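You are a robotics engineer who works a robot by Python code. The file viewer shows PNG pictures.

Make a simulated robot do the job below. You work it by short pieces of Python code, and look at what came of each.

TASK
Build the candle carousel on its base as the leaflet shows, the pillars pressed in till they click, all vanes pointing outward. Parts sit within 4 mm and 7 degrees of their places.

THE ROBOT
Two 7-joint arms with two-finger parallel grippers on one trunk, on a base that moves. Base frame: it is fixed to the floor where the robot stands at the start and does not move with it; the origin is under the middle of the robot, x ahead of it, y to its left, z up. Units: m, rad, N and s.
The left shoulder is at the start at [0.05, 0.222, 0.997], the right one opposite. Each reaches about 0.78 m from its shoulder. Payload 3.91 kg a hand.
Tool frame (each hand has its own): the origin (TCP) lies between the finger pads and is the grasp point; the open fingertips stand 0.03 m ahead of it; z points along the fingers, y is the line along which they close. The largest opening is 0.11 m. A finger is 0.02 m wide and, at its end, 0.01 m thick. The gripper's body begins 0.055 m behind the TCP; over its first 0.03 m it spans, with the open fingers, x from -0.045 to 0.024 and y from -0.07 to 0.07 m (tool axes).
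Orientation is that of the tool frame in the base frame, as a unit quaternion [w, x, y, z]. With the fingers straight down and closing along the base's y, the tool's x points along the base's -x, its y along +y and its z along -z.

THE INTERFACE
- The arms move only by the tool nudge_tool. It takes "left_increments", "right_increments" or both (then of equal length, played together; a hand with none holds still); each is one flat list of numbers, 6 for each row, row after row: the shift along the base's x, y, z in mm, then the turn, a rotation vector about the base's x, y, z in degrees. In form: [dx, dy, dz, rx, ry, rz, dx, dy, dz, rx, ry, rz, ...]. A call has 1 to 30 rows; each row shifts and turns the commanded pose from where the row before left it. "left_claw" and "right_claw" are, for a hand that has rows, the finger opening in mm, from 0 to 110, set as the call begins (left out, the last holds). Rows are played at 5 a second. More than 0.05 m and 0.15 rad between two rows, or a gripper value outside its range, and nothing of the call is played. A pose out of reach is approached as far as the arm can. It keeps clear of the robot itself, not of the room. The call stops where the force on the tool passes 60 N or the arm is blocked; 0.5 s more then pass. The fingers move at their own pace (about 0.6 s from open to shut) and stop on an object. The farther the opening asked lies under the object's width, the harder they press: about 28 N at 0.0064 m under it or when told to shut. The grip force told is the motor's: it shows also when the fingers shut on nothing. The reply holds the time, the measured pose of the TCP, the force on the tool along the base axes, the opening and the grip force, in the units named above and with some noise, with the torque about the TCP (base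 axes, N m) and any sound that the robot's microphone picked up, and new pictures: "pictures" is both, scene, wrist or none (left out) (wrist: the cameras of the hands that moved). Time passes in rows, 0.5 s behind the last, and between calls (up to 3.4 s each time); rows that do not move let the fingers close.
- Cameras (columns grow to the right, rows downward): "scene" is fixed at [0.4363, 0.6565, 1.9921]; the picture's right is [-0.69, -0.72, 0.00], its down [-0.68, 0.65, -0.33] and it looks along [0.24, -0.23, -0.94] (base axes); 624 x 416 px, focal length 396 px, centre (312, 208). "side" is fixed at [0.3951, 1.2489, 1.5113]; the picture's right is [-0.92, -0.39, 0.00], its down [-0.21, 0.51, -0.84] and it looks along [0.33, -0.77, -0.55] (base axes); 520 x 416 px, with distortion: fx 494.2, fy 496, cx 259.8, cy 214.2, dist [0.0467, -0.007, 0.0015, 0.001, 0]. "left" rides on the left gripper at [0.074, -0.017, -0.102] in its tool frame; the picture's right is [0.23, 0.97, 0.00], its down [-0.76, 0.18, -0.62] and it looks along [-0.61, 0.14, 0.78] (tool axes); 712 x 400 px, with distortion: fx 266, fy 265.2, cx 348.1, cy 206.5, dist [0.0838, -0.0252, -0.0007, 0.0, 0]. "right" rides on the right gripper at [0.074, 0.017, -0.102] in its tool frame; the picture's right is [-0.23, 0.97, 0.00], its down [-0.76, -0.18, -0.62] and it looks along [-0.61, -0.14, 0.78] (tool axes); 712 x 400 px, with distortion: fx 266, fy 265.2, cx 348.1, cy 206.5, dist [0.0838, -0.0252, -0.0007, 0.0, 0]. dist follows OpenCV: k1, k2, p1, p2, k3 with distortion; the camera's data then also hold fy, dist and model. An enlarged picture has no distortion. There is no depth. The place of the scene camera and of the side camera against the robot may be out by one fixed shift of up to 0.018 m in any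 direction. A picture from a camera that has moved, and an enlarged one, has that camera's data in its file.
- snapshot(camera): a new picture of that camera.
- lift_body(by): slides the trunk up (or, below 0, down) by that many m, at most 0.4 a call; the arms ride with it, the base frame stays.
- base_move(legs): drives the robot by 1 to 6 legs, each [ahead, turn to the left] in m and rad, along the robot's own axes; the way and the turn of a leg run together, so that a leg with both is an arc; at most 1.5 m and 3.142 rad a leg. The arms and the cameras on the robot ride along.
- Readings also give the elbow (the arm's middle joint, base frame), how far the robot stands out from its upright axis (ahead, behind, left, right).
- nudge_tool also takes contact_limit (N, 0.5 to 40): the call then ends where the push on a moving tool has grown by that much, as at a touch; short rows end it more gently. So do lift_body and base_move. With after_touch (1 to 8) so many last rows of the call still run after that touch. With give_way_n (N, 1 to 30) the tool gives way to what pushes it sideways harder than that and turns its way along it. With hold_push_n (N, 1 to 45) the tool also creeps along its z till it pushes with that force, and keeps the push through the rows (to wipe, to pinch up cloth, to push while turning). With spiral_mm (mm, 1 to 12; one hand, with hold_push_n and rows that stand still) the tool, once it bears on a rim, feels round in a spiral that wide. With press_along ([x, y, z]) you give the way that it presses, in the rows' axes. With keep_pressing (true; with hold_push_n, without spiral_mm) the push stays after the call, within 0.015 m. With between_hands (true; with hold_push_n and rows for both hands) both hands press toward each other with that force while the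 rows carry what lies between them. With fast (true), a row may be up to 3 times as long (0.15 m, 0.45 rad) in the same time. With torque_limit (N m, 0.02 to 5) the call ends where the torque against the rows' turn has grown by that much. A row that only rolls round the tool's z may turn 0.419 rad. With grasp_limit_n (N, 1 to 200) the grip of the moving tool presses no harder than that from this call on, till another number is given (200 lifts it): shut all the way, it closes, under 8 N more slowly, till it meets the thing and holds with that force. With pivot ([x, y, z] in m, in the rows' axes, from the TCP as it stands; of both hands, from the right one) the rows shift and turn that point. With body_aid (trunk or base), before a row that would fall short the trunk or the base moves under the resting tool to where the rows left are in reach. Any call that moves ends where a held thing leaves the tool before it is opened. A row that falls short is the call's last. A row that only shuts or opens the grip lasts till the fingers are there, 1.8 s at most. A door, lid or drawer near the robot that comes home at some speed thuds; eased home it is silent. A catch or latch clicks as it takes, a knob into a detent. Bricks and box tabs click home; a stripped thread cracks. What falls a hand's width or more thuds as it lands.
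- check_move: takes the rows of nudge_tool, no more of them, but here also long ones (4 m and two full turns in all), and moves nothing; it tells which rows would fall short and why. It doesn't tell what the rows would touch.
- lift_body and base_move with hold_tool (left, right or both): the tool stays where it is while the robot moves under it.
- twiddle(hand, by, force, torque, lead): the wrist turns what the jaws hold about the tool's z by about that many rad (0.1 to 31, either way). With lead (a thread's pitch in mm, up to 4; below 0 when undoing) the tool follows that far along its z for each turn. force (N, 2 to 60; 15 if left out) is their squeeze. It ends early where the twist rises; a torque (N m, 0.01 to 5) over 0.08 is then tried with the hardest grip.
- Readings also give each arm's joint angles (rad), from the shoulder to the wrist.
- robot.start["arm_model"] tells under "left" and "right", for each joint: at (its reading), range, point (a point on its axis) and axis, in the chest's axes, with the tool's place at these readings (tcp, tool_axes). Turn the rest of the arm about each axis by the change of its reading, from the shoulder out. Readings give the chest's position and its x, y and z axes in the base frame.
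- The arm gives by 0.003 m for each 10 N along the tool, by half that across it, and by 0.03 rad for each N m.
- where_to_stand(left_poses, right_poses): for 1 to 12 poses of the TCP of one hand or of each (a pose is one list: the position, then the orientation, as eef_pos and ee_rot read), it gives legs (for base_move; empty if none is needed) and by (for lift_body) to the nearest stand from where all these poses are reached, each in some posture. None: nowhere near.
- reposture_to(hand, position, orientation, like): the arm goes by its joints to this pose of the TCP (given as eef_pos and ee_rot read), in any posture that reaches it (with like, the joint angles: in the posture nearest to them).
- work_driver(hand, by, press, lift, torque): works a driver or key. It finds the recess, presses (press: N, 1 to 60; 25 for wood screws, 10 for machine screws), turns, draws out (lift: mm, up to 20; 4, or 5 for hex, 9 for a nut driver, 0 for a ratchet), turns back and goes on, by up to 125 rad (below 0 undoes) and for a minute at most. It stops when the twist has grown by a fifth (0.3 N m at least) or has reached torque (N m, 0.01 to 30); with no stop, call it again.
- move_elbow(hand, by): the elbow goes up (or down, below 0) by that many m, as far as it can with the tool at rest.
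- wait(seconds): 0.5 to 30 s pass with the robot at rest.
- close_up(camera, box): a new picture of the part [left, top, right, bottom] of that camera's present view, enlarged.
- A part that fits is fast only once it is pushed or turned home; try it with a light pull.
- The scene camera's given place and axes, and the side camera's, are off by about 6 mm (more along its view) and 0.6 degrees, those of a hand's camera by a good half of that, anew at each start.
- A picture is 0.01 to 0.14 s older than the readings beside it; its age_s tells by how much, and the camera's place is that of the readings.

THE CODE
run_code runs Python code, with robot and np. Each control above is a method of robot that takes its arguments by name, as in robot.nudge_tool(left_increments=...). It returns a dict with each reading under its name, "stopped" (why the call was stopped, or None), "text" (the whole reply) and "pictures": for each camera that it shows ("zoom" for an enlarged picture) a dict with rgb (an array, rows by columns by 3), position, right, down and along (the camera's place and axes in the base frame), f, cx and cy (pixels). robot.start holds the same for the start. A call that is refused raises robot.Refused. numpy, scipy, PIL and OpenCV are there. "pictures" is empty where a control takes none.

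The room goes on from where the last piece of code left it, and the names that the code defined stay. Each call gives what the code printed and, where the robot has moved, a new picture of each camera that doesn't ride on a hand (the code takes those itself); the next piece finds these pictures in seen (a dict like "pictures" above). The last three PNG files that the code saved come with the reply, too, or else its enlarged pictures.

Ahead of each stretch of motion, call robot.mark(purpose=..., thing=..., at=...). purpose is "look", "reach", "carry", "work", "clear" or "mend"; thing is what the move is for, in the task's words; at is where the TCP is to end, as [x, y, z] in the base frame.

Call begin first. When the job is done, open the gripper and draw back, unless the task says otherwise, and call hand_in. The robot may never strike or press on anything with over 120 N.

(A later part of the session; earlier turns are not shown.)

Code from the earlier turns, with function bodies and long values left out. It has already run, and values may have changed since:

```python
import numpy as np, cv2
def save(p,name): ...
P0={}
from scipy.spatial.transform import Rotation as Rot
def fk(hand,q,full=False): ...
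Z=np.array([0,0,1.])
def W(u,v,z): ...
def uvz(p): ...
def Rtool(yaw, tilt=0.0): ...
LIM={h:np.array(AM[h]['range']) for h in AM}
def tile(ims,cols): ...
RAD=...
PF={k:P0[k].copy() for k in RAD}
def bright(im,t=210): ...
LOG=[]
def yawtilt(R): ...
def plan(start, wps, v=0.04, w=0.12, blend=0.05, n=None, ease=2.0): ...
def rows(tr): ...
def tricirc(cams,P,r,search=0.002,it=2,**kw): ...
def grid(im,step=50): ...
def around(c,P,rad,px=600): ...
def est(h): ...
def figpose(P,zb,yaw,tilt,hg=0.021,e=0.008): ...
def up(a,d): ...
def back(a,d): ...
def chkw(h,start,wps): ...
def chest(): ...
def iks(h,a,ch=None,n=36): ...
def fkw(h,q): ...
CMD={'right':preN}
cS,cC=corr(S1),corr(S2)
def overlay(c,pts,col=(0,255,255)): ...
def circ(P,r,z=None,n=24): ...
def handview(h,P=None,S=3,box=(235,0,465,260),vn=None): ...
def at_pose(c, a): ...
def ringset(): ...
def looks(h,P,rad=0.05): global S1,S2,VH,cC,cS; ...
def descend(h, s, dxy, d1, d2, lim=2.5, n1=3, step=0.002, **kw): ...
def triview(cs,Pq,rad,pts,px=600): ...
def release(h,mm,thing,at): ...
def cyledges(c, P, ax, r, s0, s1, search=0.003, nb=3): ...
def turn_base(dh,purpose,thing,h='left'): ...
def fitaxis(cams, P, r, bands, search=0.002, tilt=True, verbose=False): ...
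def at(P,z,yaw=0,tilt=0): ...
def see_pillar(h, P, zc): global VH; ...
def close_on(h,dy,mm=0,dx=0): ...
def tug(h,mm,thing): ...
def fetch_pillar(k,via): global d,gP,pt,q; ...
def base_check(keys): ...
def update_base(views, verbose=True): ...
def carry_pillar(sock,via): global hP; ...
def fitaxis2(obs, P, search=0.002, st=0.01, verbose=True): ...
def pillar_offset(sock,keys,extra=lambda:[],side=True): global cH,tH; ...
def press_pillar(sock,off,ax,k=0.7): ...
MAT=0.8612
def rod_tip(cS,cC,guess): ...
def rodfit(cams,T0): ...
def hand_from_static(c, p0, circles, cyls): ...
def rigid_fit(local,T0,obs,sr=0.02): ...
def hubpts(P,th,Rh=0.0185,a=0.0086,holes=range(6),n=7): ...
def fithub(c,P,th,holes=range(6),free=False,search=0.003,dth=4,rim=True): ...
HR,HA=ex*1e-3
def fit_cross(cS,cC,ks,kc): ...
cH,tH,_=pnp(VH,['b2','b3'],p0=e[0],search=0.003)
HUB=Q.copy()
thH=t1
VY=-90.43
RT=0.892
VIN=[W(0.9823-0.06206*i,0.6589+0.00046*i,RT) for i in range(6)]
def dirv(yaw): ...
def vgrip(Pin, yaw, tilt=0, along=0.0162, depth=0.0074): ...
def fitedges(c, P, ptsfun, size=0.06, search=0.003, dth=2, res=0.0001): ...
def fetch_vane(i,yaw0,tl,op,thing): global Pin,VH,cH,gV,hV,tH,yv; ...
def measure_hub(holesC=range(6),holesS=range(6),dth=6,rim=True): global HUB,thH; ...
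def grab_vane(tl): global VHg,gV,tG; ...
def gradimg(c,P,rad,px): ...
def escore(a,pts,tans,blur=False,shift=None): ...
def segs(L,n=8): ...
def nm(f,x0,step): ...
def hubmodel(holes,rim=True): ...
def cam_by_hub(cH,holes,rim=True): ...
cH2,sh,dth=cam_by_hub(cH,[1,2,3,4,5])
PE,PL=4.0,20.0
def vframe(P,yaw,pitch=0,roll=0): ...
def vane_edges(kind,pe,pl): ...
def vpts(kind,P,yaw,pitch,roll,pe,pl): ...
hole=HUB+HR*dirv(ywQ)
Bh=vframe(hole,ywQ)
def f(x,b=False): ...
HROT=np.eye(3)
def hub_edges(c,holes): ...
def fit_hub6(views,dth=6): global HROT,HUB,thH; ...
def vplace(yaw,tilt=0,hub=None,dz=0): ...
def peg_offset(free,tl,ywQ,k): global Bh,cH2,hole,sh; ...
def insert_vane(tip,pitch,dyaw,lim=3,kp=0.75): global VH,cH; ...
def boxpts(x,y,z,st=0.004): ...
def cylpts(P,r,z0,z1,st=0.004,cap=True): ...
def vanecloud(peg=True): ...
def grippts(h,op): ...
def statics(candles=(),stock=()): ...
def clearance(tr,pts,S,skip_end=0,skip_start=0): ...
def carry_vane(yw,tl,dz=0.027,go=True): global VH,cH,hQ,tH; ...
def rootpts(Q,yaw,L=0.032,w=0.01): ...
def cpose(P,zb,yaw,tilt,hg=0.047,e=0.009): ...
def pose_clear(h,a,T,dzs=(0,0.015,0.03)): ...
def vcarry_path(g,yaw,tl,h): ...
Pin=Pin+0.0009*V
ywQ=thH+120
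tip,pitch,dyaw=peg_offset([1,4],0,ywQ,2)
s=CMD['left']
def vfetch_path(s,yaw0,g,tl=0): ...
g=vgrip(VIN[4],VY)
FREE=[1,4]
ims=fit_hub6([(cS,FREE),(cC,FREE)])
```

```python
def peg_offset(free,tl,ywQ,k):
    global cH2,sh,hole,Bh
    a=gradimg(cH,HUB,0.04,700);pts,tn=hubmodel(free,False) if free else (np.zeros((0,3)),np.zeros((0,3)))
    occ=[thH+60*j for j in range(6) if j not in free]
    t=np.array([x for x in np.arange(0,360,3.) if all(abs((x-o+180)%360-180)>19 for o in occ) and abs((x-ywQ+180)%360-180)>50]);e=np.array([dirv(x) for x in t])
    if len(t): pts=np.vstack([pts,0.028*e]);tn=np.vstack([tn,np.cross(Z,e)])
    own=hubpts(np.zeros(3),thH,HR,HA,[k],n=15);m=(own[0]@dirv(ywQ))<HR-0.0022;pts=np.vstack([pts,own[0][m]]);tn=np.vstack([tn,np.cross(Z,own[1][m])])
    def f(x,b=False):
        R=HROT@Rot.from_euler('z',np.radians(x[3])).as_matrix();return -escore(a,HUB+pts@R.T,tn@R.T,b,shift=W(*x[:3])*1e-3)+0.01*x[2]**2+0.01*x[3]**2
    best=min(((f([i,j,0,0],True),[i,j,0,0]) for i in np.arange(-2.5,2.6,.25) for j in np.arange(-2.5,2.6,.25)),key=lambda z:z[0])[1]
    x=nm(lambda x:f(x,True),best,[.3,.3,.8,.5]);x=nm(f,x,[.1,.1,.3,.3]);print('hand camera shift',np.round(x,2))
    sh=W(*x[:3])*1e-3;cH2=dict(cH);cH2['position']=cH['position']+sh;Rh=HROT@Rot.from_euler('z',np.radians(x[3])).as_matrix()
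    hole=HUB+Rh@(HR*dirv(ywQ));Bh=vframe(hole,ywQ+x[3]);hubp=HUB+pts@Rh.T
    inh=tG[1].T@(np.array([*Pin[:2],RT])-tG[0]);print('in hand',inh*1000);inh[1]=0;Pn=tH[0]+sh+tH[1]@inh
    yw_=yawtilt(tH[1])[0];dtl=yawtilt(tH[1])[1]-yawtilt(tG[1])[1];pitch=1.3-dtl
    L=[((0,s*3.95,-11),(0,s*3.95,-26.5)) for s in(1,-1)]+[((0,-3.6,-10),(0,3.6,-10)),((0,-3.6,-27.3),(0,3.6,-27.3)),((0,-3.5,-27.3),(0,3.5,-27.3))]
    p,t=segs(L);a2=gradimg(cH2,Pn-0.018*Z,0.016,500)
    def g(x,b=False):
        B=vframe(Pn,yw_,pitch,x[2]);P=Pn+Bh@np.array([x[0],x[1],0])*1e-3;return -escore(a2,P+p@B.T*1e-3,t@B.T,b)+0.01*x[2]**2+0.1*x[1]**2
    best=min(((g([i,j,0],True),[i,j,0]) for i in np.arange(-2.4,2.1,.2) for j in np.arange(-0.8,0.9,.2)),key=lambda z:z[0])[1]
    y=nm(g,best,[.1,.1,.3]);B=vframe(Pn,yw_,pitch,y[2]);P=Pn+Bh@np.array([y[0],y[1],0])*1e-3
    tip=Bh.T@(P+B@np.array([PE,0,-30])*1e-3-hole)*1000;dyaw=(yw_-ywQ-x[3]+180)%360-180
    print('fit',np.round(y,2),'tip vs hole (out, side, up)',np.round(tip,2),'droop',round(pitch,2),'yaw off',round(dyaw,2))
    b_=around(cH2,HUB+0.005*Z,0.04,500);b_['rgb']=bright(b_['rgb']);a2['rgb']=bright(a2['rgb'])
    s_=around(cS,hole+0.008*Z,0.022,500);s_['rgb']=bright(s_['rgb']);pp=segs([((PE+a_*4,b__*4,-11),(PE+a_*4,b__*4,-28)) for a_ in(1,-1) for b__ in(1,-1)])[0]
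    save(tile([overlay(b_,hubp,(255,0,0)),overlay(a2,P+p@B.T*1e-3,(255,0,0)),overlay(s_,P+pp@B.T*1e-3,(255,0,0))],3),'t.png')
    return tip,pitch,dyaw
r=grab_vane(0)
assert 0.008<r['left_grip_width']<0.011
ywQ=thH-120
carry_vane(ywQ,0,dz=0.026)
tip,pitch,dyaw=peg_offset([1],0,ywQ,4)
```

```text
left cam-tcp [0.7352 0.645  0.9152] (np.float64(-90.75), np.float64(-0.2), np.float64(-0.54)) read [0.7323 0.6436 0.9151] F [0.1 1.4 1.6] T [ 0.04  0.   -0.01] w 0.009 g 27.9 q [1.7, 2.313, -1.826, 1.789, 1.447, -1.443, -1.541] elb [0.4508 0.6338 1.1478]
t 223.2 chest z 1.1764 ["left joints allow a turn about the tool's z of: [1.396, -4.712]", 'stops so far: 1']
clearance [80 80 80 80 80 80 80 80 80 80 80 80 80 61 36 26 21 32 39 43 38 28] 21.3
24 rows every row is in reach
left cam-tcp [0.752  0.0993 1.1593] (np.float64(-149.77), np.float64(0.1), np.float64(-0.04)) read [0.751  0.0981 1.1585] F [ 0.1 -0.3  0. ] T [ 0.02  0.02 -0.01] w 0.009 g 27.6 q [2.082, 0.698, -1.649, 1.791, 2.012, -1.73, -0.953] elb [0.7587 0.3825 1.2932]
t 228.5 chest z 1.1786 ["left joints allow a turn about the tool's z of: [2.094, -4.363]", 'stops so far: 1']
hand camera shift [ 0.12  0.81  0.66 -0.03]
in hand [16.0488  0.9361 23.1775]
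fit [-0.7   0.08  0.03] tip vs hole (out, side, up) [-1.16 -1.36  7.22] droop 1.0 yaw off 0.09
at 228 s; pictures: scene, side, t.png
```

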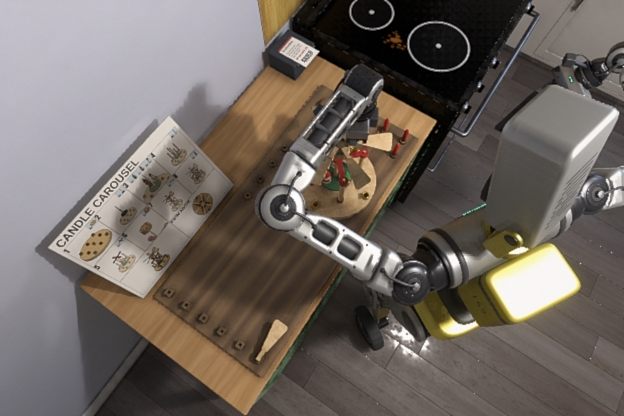

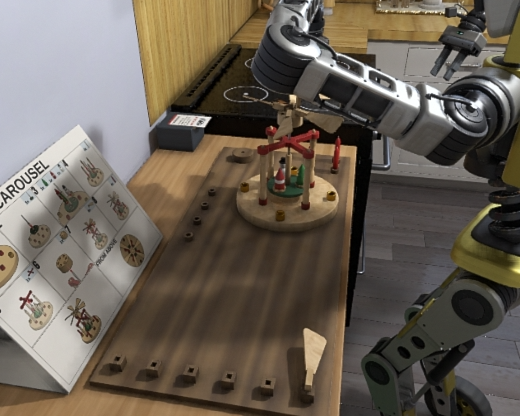

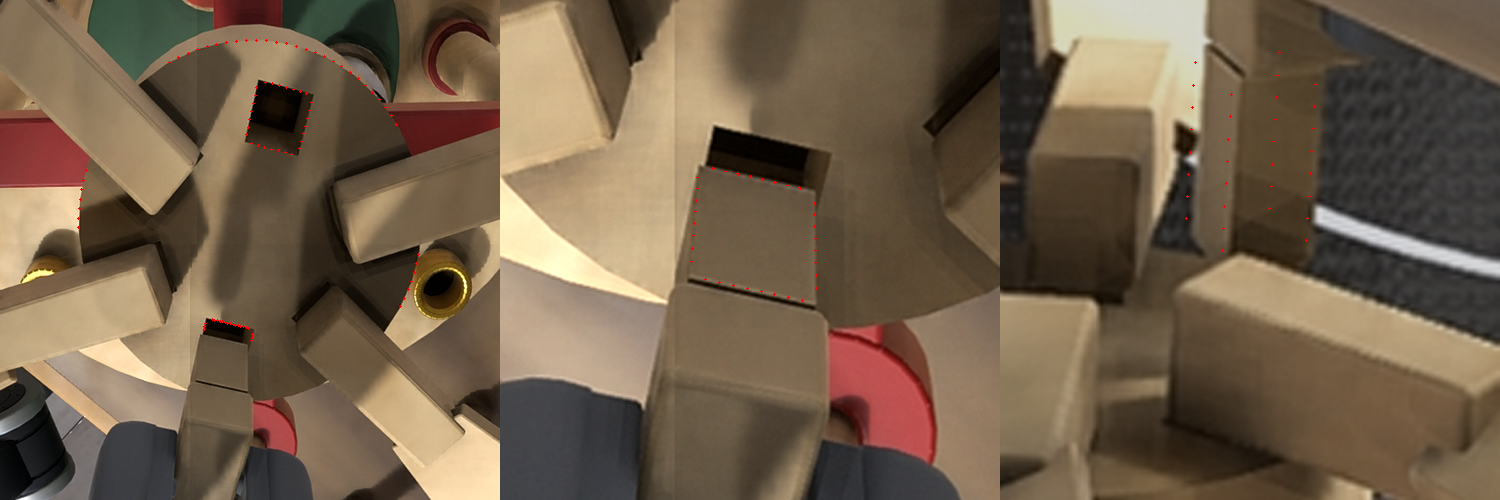

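```python
o=[]
for c,h in((cS,[1]),(cC,[1,4])):
    a=around(c,HUB,0.04,620);a['rgb']=bright(a['rgb']);p,t=hub_edges(c,[1,4]);o.append(overlay(a,HUB+p@HROT.T,(255,0,0)))
a=around(cH2,HUB,0.04,620);a['rgb']=bright(a['rgb']);p,t=hub_edges(cH2,[1,4]);o.append(overlay(a,np.vstack([HUB+p@HROT.T]+[circ(PF[k],RAD[k]) for k in('g1','g2','g3','g4','b1','b2','b3','b4')]),(255,0,0)))
save(tile(o,3),'t.png')
```

```text
at 228 s; pictures: t.png
```

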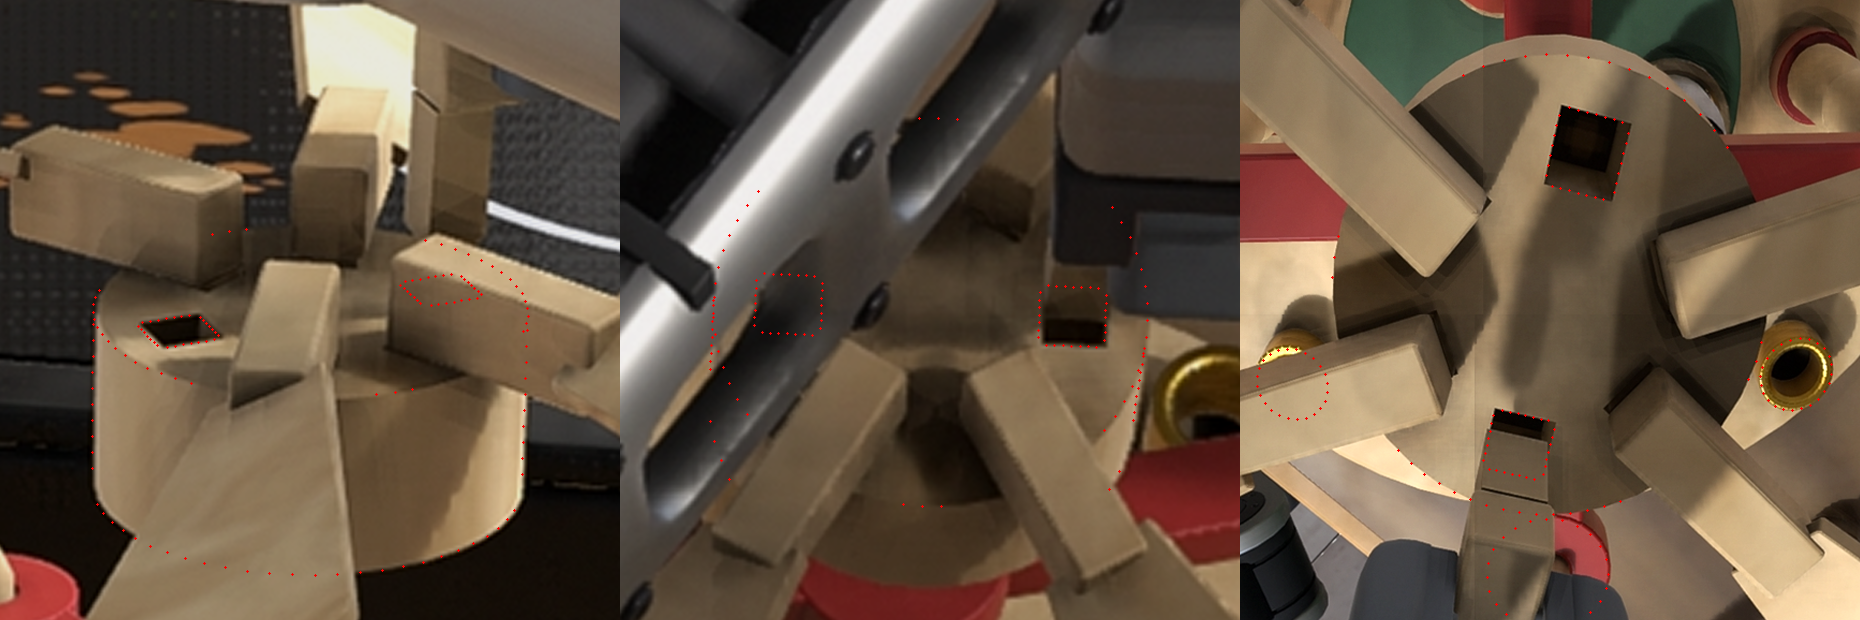

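```python
r=insert_vane(np.array([-0.6,-1.4,7.6]),1.2,dyaw)
```

```text
left cam-tcp [0.7529 0.0956 1.132 ] (np.float64(-149.72), np.float64(0.58), np.float64(-0.14)) read [0.751  0.0959 1.1317] F [-0.3  0.9  0.3] T [-0.02 -0.06  0.01] w 0.009 g 28.4 q [2.026, 0.71, -1.662, 1.824, 1.967, -1.681, -0.946] elb [0.7628 0.3835 1.2817]
t 231.6 chest z 1.1786 ["left joints allow a turn about the tool's z of: [2.094, -4.363]", 'stops so far: 1', "stopped in row 13 (left hand): the force on the tool changed by as much as was asked; the commanded pose now lies on the row's line, as far along as the tool got"]
went 27.4 of 27.9
at 232 s; pictures: scene, side, t.png
```

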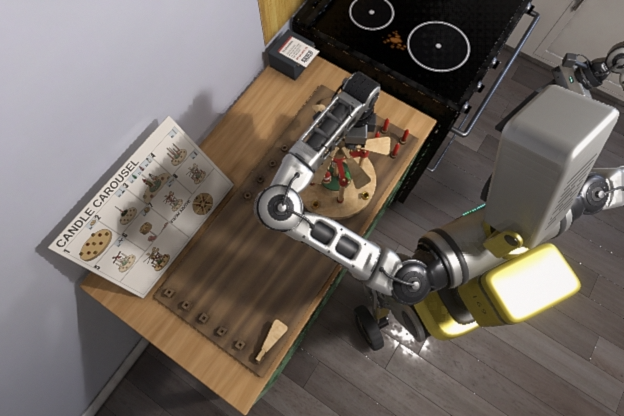

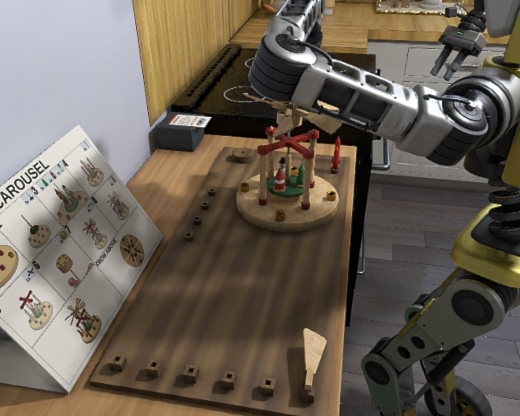

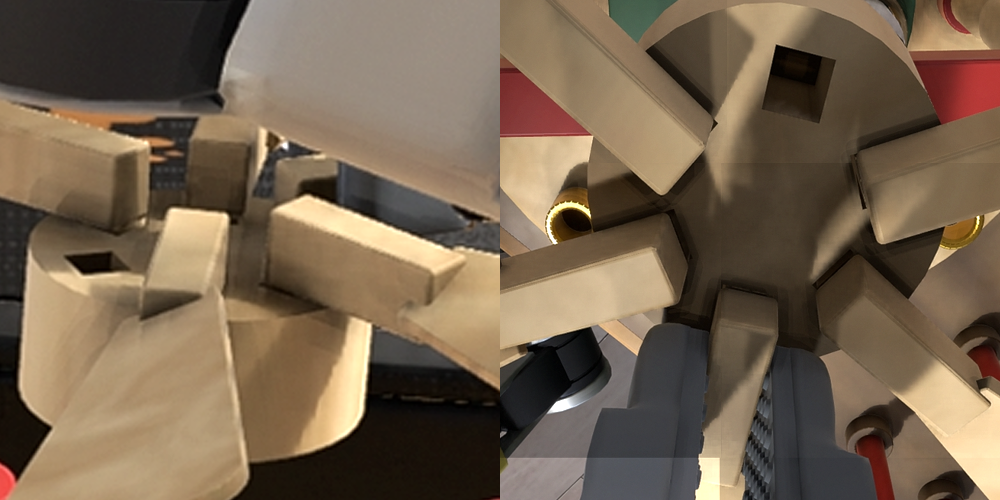

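```python
PLACED=[thH,thH-180,thH-60,thH+120,thH-120]
s=CMD['left'];g=vgrip(VIN[5],VY);h=vplace(thH+60,0,dz=0.027)
wp=vfetch_path(s,ywQ,g,0)+vcarry_path(g,thH+60,0,h)+[up(h,-0.03)]
c=robot.check_move(left_increments=rows(plan(s,wp,n=30,blend=0.001,ease=0.5)))['text'];print(c);assert 'every row' in c
cl=clearance(plan(s,vfetch_path(s,ywQ,g,0),v=0.04,w=0.135,blend=0.03,ease=2.2),grippts('left',0.017),statics(),skip_start=2);print(cl);assert cl[1]>12
fetch_vane(5,ywQ,0,15,'vane')
FREE=[1];ims=fit_hub6([(cS,FREE),(cC,FREE)]);save(tile(ims,2),'t2.png')
```

```text
every row is in reach
(array([27, 50, 51, 47, 48, 55, 69, 78, 80, 80, 80, 80, 80, 80, 80, 80, 80, 80, 80, 80, 80]), 27.5)
22 rows every row is in reach
opened 0.015 None
left cam-tcp [0.6733 0.6441 0.935 ] (np.float64(-90.27), np.float64(-0.04), np.float64(-0.05)) read [0.6727 0.6453 0.9346] F [-0.8  0.3  0.3] T [ 0.03  0.01 -0.03] w 0.015 g 0.1 q [1.735, 2.543, -1.751, 1.96, 1.412, -1.545, -1.599] elb [0.3837 0.6182 1.1367]
t 237.0 chest z 1.1785 ["left joints allow a turn about the tool's z of: [1.396, -4.538]", 'stops so far: 1']
root seen off by [0.67 0.3  0.  ] -0.59
hub [-2.14 -0.54  0.03] yaw -31.23 axis lean (u,v) deg [-4.74 -2.62]
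at 237 s; pictures: scene, side, t.png, t2.png
```

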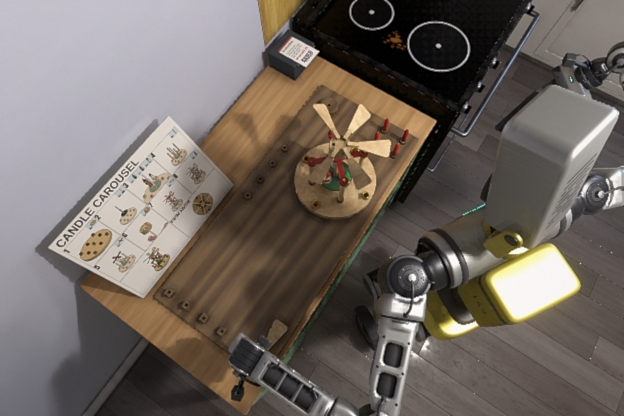

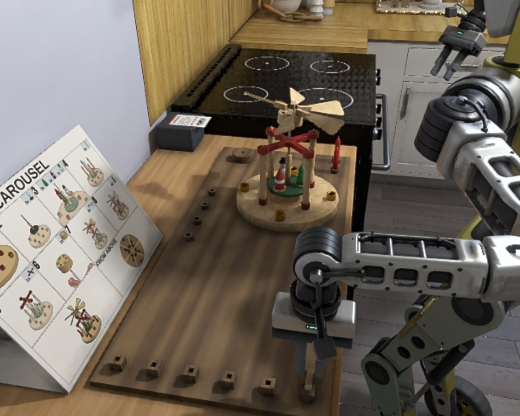

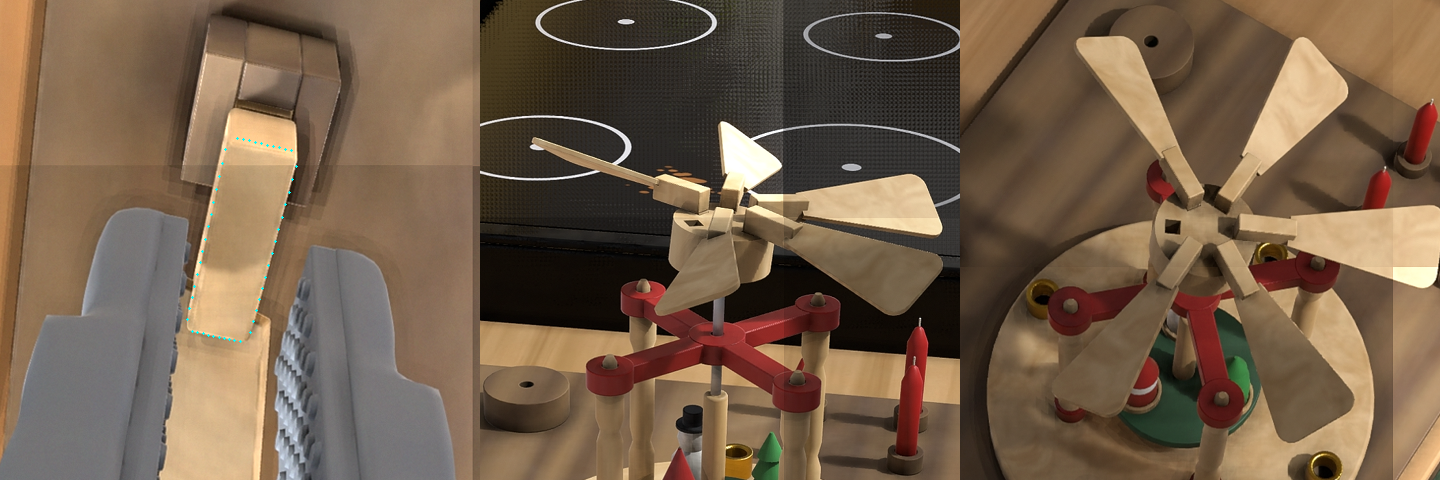

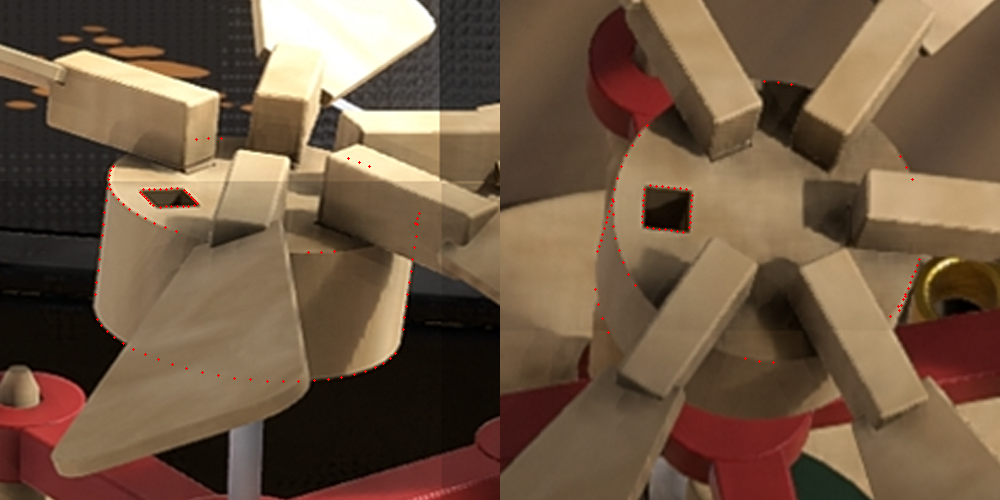

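```python
r=grab_vane(0); print(r['left_grip_width']); assert 0.008<r['left_grip_width']<0.011
ywQ=thH+60
carry_vane(ywQ,0,dz=0.026)
tip,pitch,dyaw=peg_offset([],0,ywQ,1)
print(tip,pitch,dyaw)
```

```text
left cam-tcp [0.6719 0.6468 0.9154] (np.float64(-90.84), np.float64(-0.13), np.float64(-0.16)) read [0.6717 0.6459 0.916 ] F [ 0.  -0.4  1. ] T [0.   0.02 0.01] w 0.0089 g 28.1 q [1.689, 2.527, -1.822, 1.941, 1.414, -1.44, -1.602] elb [0.3837 0.6175 1.148 ]
t 239.1 chest z 1.1785 ["left joints allow a turn about the tool's z of: [1.396, -4.538]", 'stops so far: 1']
0.0089
clearance [80 80 80 80 80 80 80 80 80 80 80 80 80 80 80 80 80 80 73 61 52 46 34] 30.1
25 rows every row is in reach
left cam-tcp [0.8028 0.1244 1.1587] (np.float64(28.62), np.float64(-0.08), np.float64(-0.17)) read [0.8047 0.1229 1.1563] F [ 0.1 -0.2 -0.5] T [0.   0.02 0.  ] w 0.0089 g 27.8 q [2.093, 0.771, -1.719, 1.689, 1.967, -1.74, 1.97] elb [0.7558 0.4056 1.2932]
t 244.6 chest z 1.1792 ["left joints allow a turn about the tool's z of: [5.061, -1.047]", 'stops so far: 1']
hand camera shift [-0.38 -0.17 -0.01  0.88]
in hand [15.5823  0.561  23.2341]
fit [-1.04 -0.09  0.02] tip vs hole (out, side, up) [-2.16 -2.09  3.95] droop 1.25 yaw off -1.04
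[-2.1569 -2.0898  3.9493] 1.25 -1.0390634608770313
at 245 s; pictures: scene, side, t.png
```

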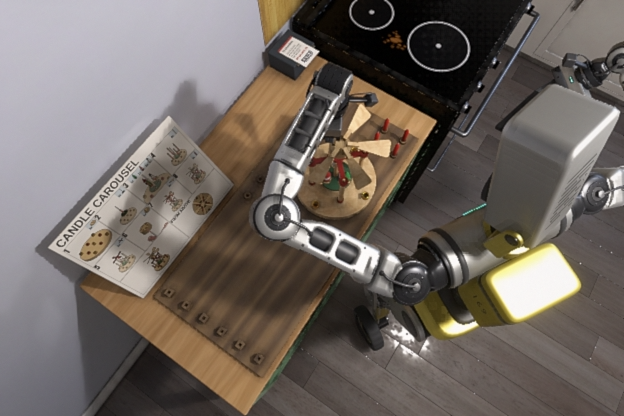

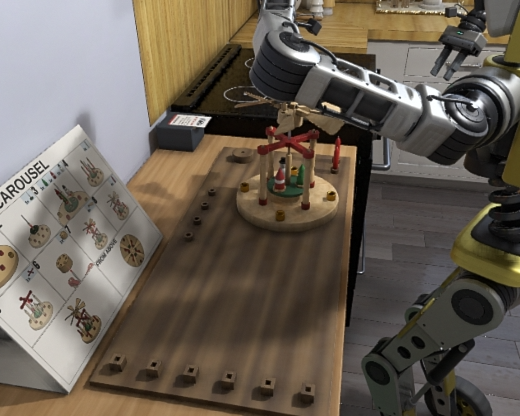

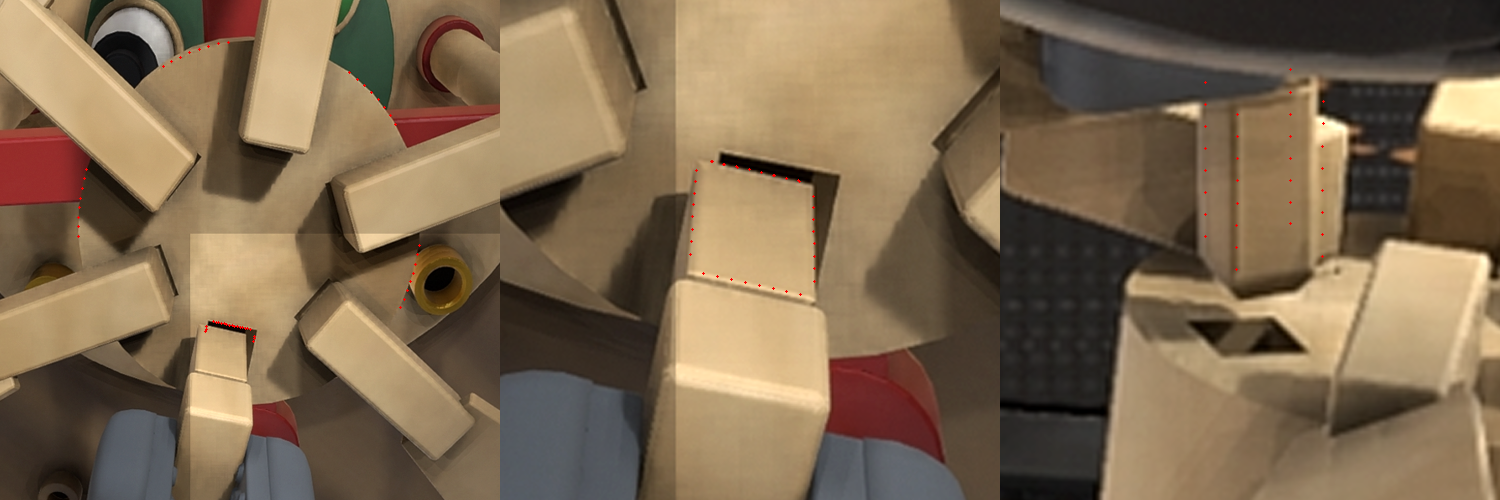

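```python
import inspect
Pt=hole+Bh@tip*1e-3
Rh_=HROT
sq=lambda P,R,hx,hy,n=7: np.array([P+R@np.array([a,b,0])*1e-3 for a in np.linspace(-hx,hx,n) for b in (-hy,hy)]+[P+R@np.array([a,b,0])*1e-3 for b in np.linspace(-hy,hy,n) for a in (-hx,hx)])
print(HA,HR,PE)
hp=sq(hole,HROT@Bh,HA*1e3,HA*1e3)
Bp=vframe(Pt,yawtilt(tH[1])[0],pitch,0)
pp=np.vstack([sq(Pt+Bp@np.array([0,0,2.5e-3]),Bp,4,4),sq(Pt,Bp,2.5,2.5,4)])
s_=around(cS,hole+0.004*Z,0.014,900);s_['rgb']=bright(s_['rgb'])
h_=around(cH2,hole+0.002*Z,0.014,900);h_['rgb']=bright(h_['rgb'])
def ov2(a):
    b=dict(a);b['rgb']=np.array(overlay(a,hp,(255,0,0)));return overlay(b,pp,(0,255,0))
save(tile([ov2(s_),ov2(h_)],2),'t.png')
```

```text
0.00852665275363539 0.018305489736929366 4.0
at 245 s; pictures: t.png
```

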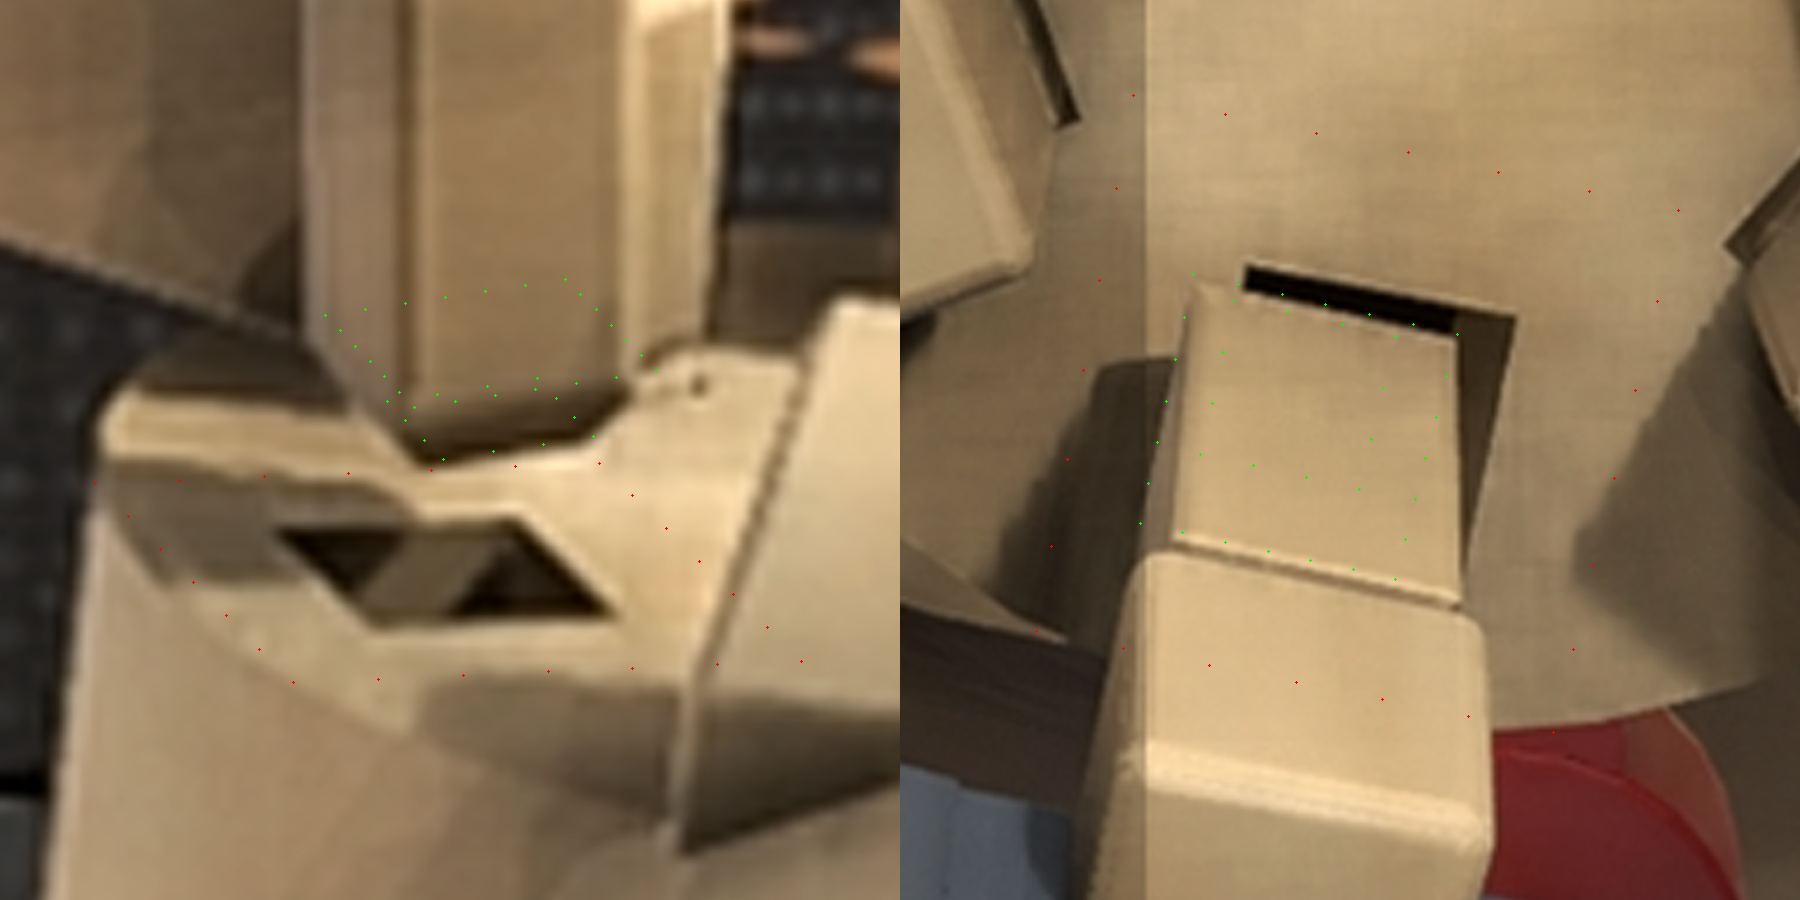

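```python
tip2=tip+np.array([0.2,0,0])
r=insert_vane(tip2,pitch,dyaw)
```

```text
left cam-tcp [0.8052 0.1275 1.1323] (np.float64(29.98), np.float64(0.65), np.float64(-0.11)) read [0.8051 0.1278 1.1315] F [0.2 0.1 0.7] T [-0.01  0.02 -0.01] w 0.0089 g 28.0 q [2.054, 0.801, -1.737, 1.742, 1.918, -1.7, 2.004] elb [0.7614 0.4094 1.28  ]
t 247.8 chest z 1.1792 ["left joints allow a turn about the tool's z of: [5.061, -1.047]", 'stops so far: 1', "stopped in row 13 (left hand): the force on the tool changed by as much as was asked; the commanded pose now lies on the row's line, as far along as the tool got"]
went 25.6 of 25.7
at 248 s; pictures: scene, side, t.png
```

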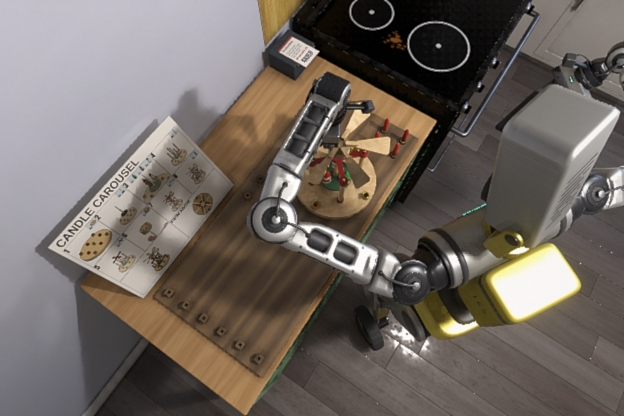

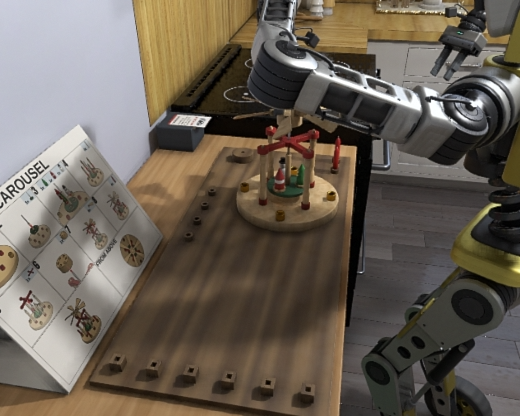

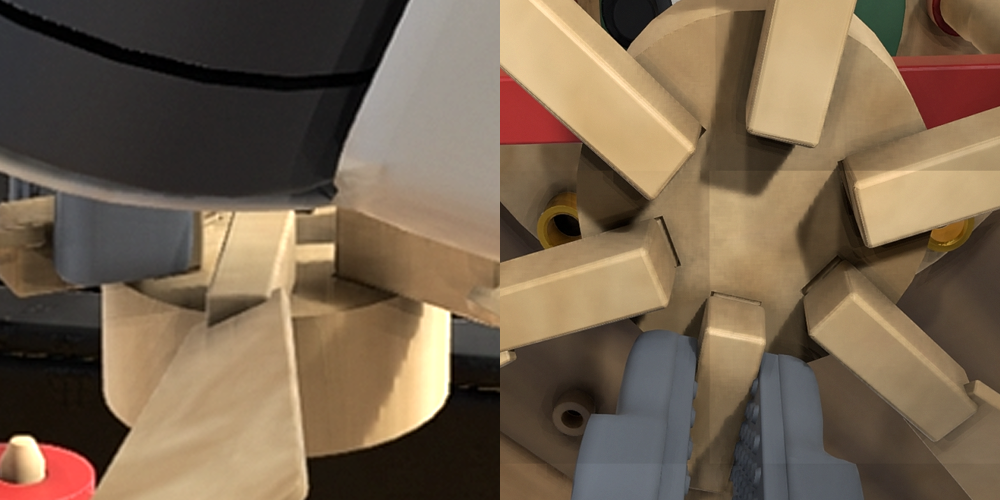

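```python
PLACED=[thH+60*k for k in range(6)]
Pc=np.mean([P0[k] for k in('c1','c2','c3','c4')],0);Pc[2]=0.9
looks(None,Pc,0.075)
def candlepts(P,zb): 
    return np.vstack([circ(np.array([P[0],P[1],zb+h]),r_,24) for h,r_ in((0.012,0.007),(0.063,0.007),(0.075,0.002))]+[np.array([[P[0],P[1],zb+0.082]])])
pts=np.vstack([candlepts(P0[k],MAT) for k in('c1','c2','c3','c4')])
triview((cS,cC),Pc,0.075,pts,900)
for k in('c1','c2','c3','c4'):print(k,uvz(P0[k]))
```

```text
c1 [ 0.7421 -0.1286  0.9403]
c2 [ 0.6721 -0.1274  0.9408]
c3 [ 0.7426 -0.0681  0.9407]
c4 [ 0.6726 -0.0681  0.9406]
at 248 s; pictures: t.png
```

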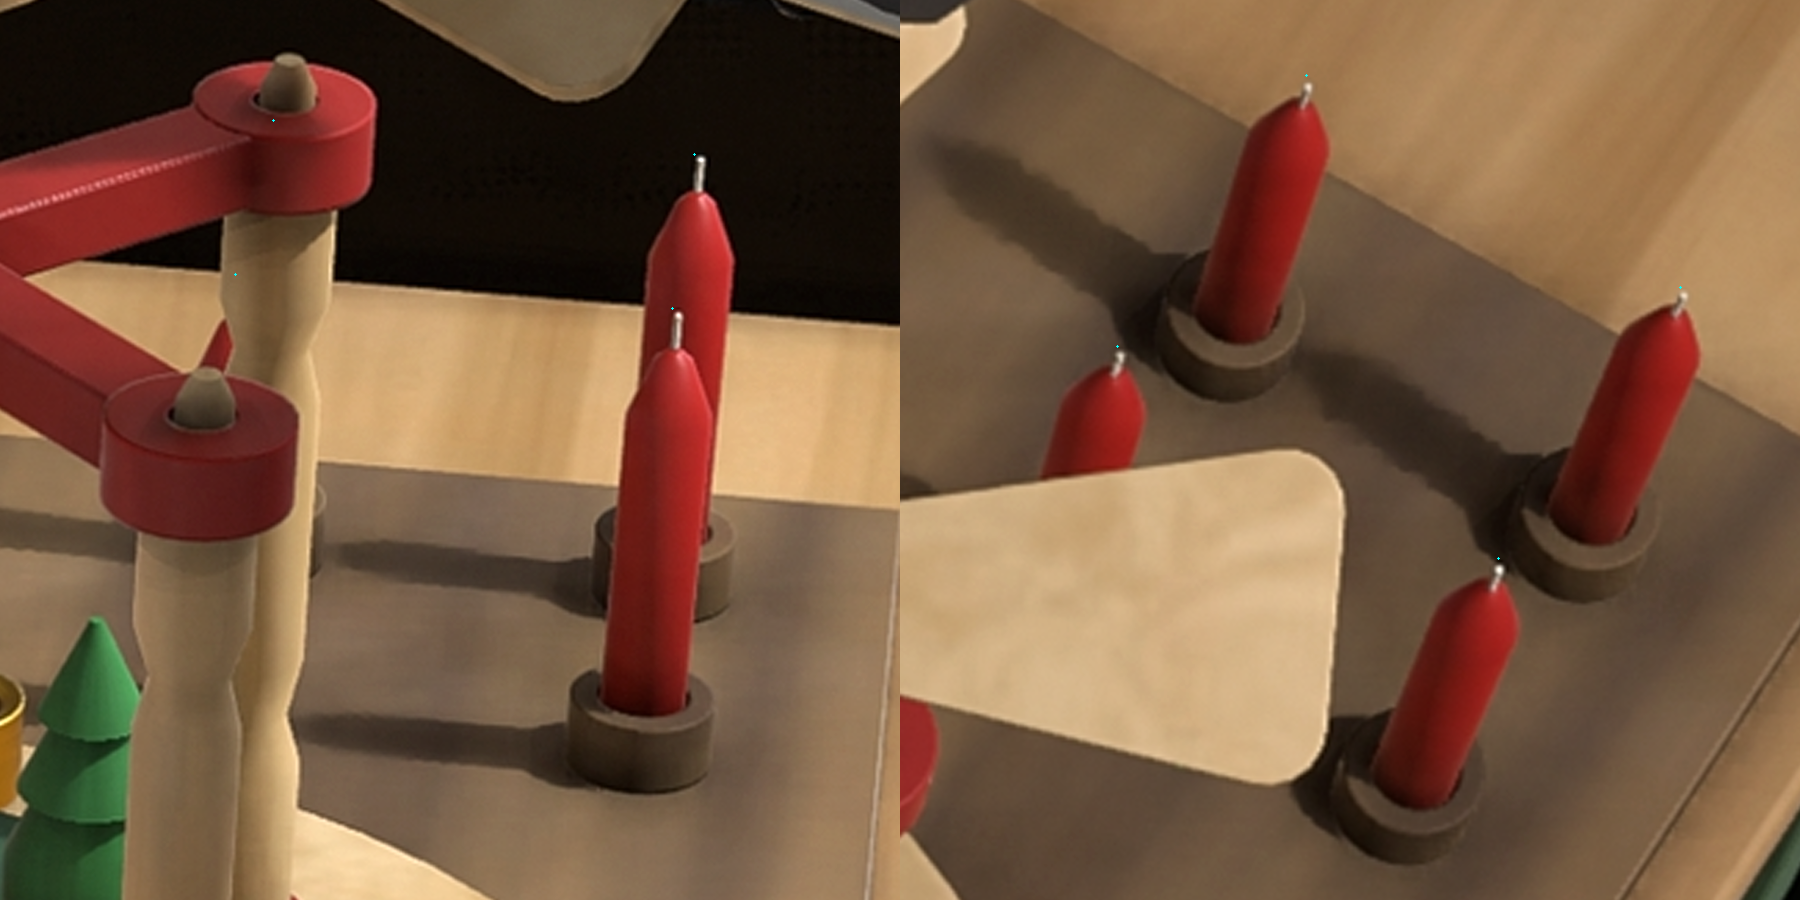

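```python
CA={}
for k,obs in (('c4',[(cS,.007,.016,.035),(cS,.007,.038,.058),(cC,.007,.02,.038),(cC,.007,.04,.058)]),
              ('c2',[(cS,.007,.048,.060),(cC,.007,.02,.038),(cC,.007,.04,.058)]),
              ('c1',[(cC,.007,.02,.038),(cC,.007,.04,.058)]),('c3',[(cC,.007,.05,.06)])):
    P=np.array([*P0[k][:2],MAT]);Q,ax=fitaxis2(obs,P);CA[k]=Q;print(k,uvz(Q),uvz(Q-P)*1000,np.degrees(uvz(ax)[:2]))
print(LOG[-1]['right_joint angles'],LOG[-1]['left_joint angles'])
for h in('left','right'):
    m=robot.start['arm_model'][h];print(h,[ (j['range']) for j in (m['joints'] if 'joints' in m else [])], list(m.keys()))
```

```text
res [ 0.21 -0.2  -0.11  0.11] r [6.65 7.15 7.07 6.65]
c4 [ 0.6714 -0.0643  0.8612] [-1.2043  3.8019  0.    ] [-0.3381  0.0969]
  res [ 0.01  0.03 -0.04] r [6.77 6.75 6.65]
c2 [ 0.6713 -0.1258  0.8612] [-0.7651  1.6467  0.    ] [-0.2441 -0.0573]
  res [-0.  0.] r [6.7  6.75]
c1 [ 0.7415 -0.1287  0.8612] [-0.6093 -0.1521  0.    ] [0.0223 0.0056]
  res [-0.] r [6.72]
c3 [ 0.7418 -0.0683  0.8612] [-0.7947 -0.2181  0.    ] [-0.0004 -0.0001]
[2.065, 1.813, -1.733, 2.039, -1.025, 1.553, -0.918] [2.054, 0.801, -1.737, 1.742, 1.918, -1.7, 2.004]
left [] ['at', 'range', 'point', 'axis', 'slides', 'tcp', 'tool_axes']
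right [] ['at', 'range', 'point', 'axis', 'slides', 'tcp', 'tool_axes']
at 248 s; pictures: none, as the robot has not moved
```

```python
CA={'c4':W(0.6717,-0.0682,MAT),'c2':W(0.6715,-0.1280,MAT),'c1':W(0.7415,-0.1285,MAT),'c3':W(0.7418,-0.0683,MAT)}
print(LIM['left'].T,LIM['right'].T)
def swivel(h,r):
    c=np.array(r['chest position']);Rc=np.array(r['chest axes']).T
    p,R,pts,_=fk(h,r[h+'_joint angles'],True);S_=np.array([0.05,(1 if h=='left' else -1)*0.2222,0]);Wc=p-0.19*R[:,2];E=pts[3]
    d=(Wc-S_)/np.linalg.norm(Wc-S_);dn=-Z-(-Z@d)*d;dn/=np.linalg.norm(dn);e=E-S_;e-=(e@d)*d
    return np.degrees(np.arctan2(np.cross(dn,e)@d,dn@e)),Wc,Rc@E+c
for h in('left','right'):
    last=None
    for r in LOG:
        if h+'_joint angles' not in r: continue
        q=np.array(r[h+'_joint angles'])
        if last is not None and np.abs(q-last).max()<0.35: continue
        last=q;sw,Wc,E=swivel(h,r)
        print(h[0],round(r['t']),'sw',round(sw),'Wc',np.round(Wc,2),'q',np.round(q,2),'E',np.round(uvz(E),2))
print(robot.check_move(left_increments=[0,0,20,0,0,0]).keys())
```

```text
[[-1.1519 -0.4014 -2.5656  0.0349 -2.8623 -2.0071 -3.002 ]
 [ 2.9671  2.5656  2.5656  2.5133  2.8623  2.0071  3.002 ]] [[-1.1519 -0.4014 -2.5656  0.0349 -2.8623 -2.0071 -3.002 ]
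 [ 2.9671  2.5656  2.5656  2.5133  2.8623  2.0071  3.002 ]]
l 19 sw 108 Wc [0.33 0.35 0.28] q [-0.01  2.24  0.48  1.72  2.33 -1.83  0.42] E [0.33 0.63 1.37]
l 36 sw 95 Wc [0.54 0.15 0.11] q [ 1.83  0.44 -1.62  1.22  1.39 -1.8   1.78] E [0.59 0.56 1.24]
l 39 sw 99 Wc [ 0.58  0.16 -0.11] q [ 1.45  0.3  -1.76  0.86  1.14 -1.42  1.82] E [0.62 0.52 1.14]
l 44 sw 98 Wc [ 0.31 -0.1  -0.03] q [ 1.62 -0.08 -1.72  1.7   1.1  -1.42  1.62] E [0.64 0.41 1.19]
l 50 sw 97 Wc [ 0.45  0.24 -0.11] q [ 1.43  0.88 -1.75  1.73  1.42 -0.82  0.03] E [0.51 0.65 1.15]
l 54 sw 90 Wc [ 0.49 -0.01 -0.03] q [ 1.52  0.12 -1.61  1.25  1.9  -1.17 -0.85] E [0.64 0.47 1.16]
l 61 sw 81 Wc [0.33 0.34 0.14] q [ 2.15  1.37 -1.69  2.08  1.91 -1.9   0.87] E [0.37 0.7  1.22]
l 76 sw 100 Wc [ 0.49  0.44 -0.01] q [ 1.75  1.09 -1.88  1.3   1.69 -1.45  0.74] E [0.75 0.48 1.2 ]
l 80 sw 99 Wc [0.35 0.2  0.04] q [ 1.92  0.97 -1.82  2.2   1.76 -1.49  1.75] E [0.76 0.45 1.24]
l 88 sw 100 Wc [ 0.52  0.39 -0.02] q [ 1.69  0.94 -1.82  1.25  1.69 -1.45  0.84] E [0.77 0.44 1.2 ]
l 92 sw 97 Wc [0.43 0.25 0.03] q [ 1.84  0.96 -1.8   1.84  1.72 -1.52  1.41] E [0.76 0.45 1.23]
l 100 sw 99 Wc [ 0.59  0.27 -0.01] q [ 1.63  0.56 -1.76  0.95  1.71 -1.47  0.93] E [0.78 0.32 1.19]
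l 104 sw 101 Wc [0.4  0.11 0.04] q [ 1.83  0.61 -1.75  1.92  1.76 -1.47  1.83] E [0.78 0.34 1.24]
l 113 sw 100 Wc [ 0.56  0.33 -0.01] q [ 1.67  0.75 -1.81  1.12  1.71 -1.45  0.9 ] E [0.78 0.38 1.2 ]
l 117 sw 99 Wc [0.49 0.16 0.04] q [ 1.77  0.61 -1.74  1.55  1.74 -1.52  1.46] E [0.78 0.34 1.23]
l 126 sw 91 Wc [ 0.21  0.39 -0.07] q [ 1.81  2.03 -2.08  2.43  1.28 -1.46  0.94] E [0.53 0.63 1.14]
l 132 sw 95 Wc [0.42 0.18 0.15] q [ 1.98  0.76 -1.62  1.78  1.92 -1.73  1.57] E [0.77 0.39 1.27]
l 141 sw 102 Wc [ 0.38  0.48 -0.09] q [ 1.5   1.45 -1.81  1.65  1.54 -1.26  0.75] E [0.69 0.56 1.17]
l 145 sw 89 Wc [0.42 0.18 0.15] q [ 1.89  0.76 -1.49  1.77  1.87 -1.81  1.12] E [0.77 0.39 1.25]
l 154 sw 101 Wc [ 0.26  0.7  -0.05] q [ 1.51  1.65 -1.73  1.03  1.68 -1.39 -1.66] E [0.64 0.6  1.18]
l 161 sw 97 Wc [0.45 0.18 0.17] q [ 2.04  0.68 -1.66  1.6   1.95 -1.76  0.94] E [0.76 0.37 1.29]
l 170 sw 109 Wc [ 0.34  0.7  -0.06] q [ 1.62  1.36 -1.97  0.74  1.62 -1.33 -1.65] E [0.7  0.55 1.18]
l 177 sw 97 Wc [0.35 0.18 0.16] q [ 2.14  0.86 -1.64  2.04  1.86 -1.65 -1.96] E [0.75 0.43 1.29]
l 186 sw 82 Wc [ 0.21  0.67 -0.06] q [ 2.09  1.94 -2.02  1.36  1.38 -1.58 -1.58] E [0.57 0.62 1.13]
l 193 sw 100 Wc [0.43 0.15 0.17] q [ 2.08  0.64 -1.69  1.65  2.   -1.73 -0.02] E [0.76 0.36 1.3 ]
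l 202 sw 88 Wc [ 0.16  0.64 -0.06] q [ 1.8   2.12 -1.83  1.61  1.45 -1.51 -1.53] E [0.51 0.64 1.14]
l 211 sw 113 Wc [0.4  0.2  0.17] q [ 2.42  0.75 -2.09  1.81  2.16 -1.55  3.01] E [0.72 0.42 1.34]
l 221 sw 90 Wc [ 0.1   0.61 -0.05] q [ 1.69  2.32 -1.76  1.8   1.46 -1.5  -1.54] E [0.45 0.64 1.15]
l 228 sw 98 Wc [0.4  0.15 0.17] q [ 2.08  0.7  -1.65  1.79  2.01 -1.73 -0.95] E [0.76 0.38 1.3 ]
l 237 sw 86 Wc [ 0.05  0.58 -0.05] q [ 1.74  2.54 -1.75  1.96  1.41 -1.54 -1.6 ] E [0.38 0.62 1.14]
l 245 sw 97 Wc [0.43 0.2  0.17] q [ 2.09  0.77 -1.72  1.69  1.97 -1.74  1.97] E [0.76 0.4  1.29]
r 19 sw -102 Wc [ 0.56 -0.37  0.1 ] q [ 1.92  0.72 -1.91  0.95 -1.3   1.64 -2.79] E [ 0.66 -0.18  1.25]
r 25 sw -105 Wc [ 0.43 -0.13  0.12] q [ 2.04  0.6  -1.79  1.72 -1.18  1.57 -1.92] E [ 0.66 -0.15  1.29]
r 32 sw -103 Wc [ 0.46 -0.5  -0.08] q [ 1.57  1.19 -1.84  1.25 -0.72  1.25 -1.59] E [ 0.58 -0.28  1.17]
r 64 sw -103 Wc [ 0.45 -0.3  -0.06] q [ 1.7   1.   -1.95  1.7  -0.81  0.96 -1.27] E [ 0.62 -0.25  1.19]
r 71 sw -74 Wc [ 0.27 -0.47  0.07] q [ 2.1   1.82 -1.75  2.04 -1.03  1.56 -0.91] E [ 0.41 -0.33  1.15]
dict_keys(['stopped', 'text', 'every row is in reach', 'pictures'])
at 248 s; pictures: scene, side
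```

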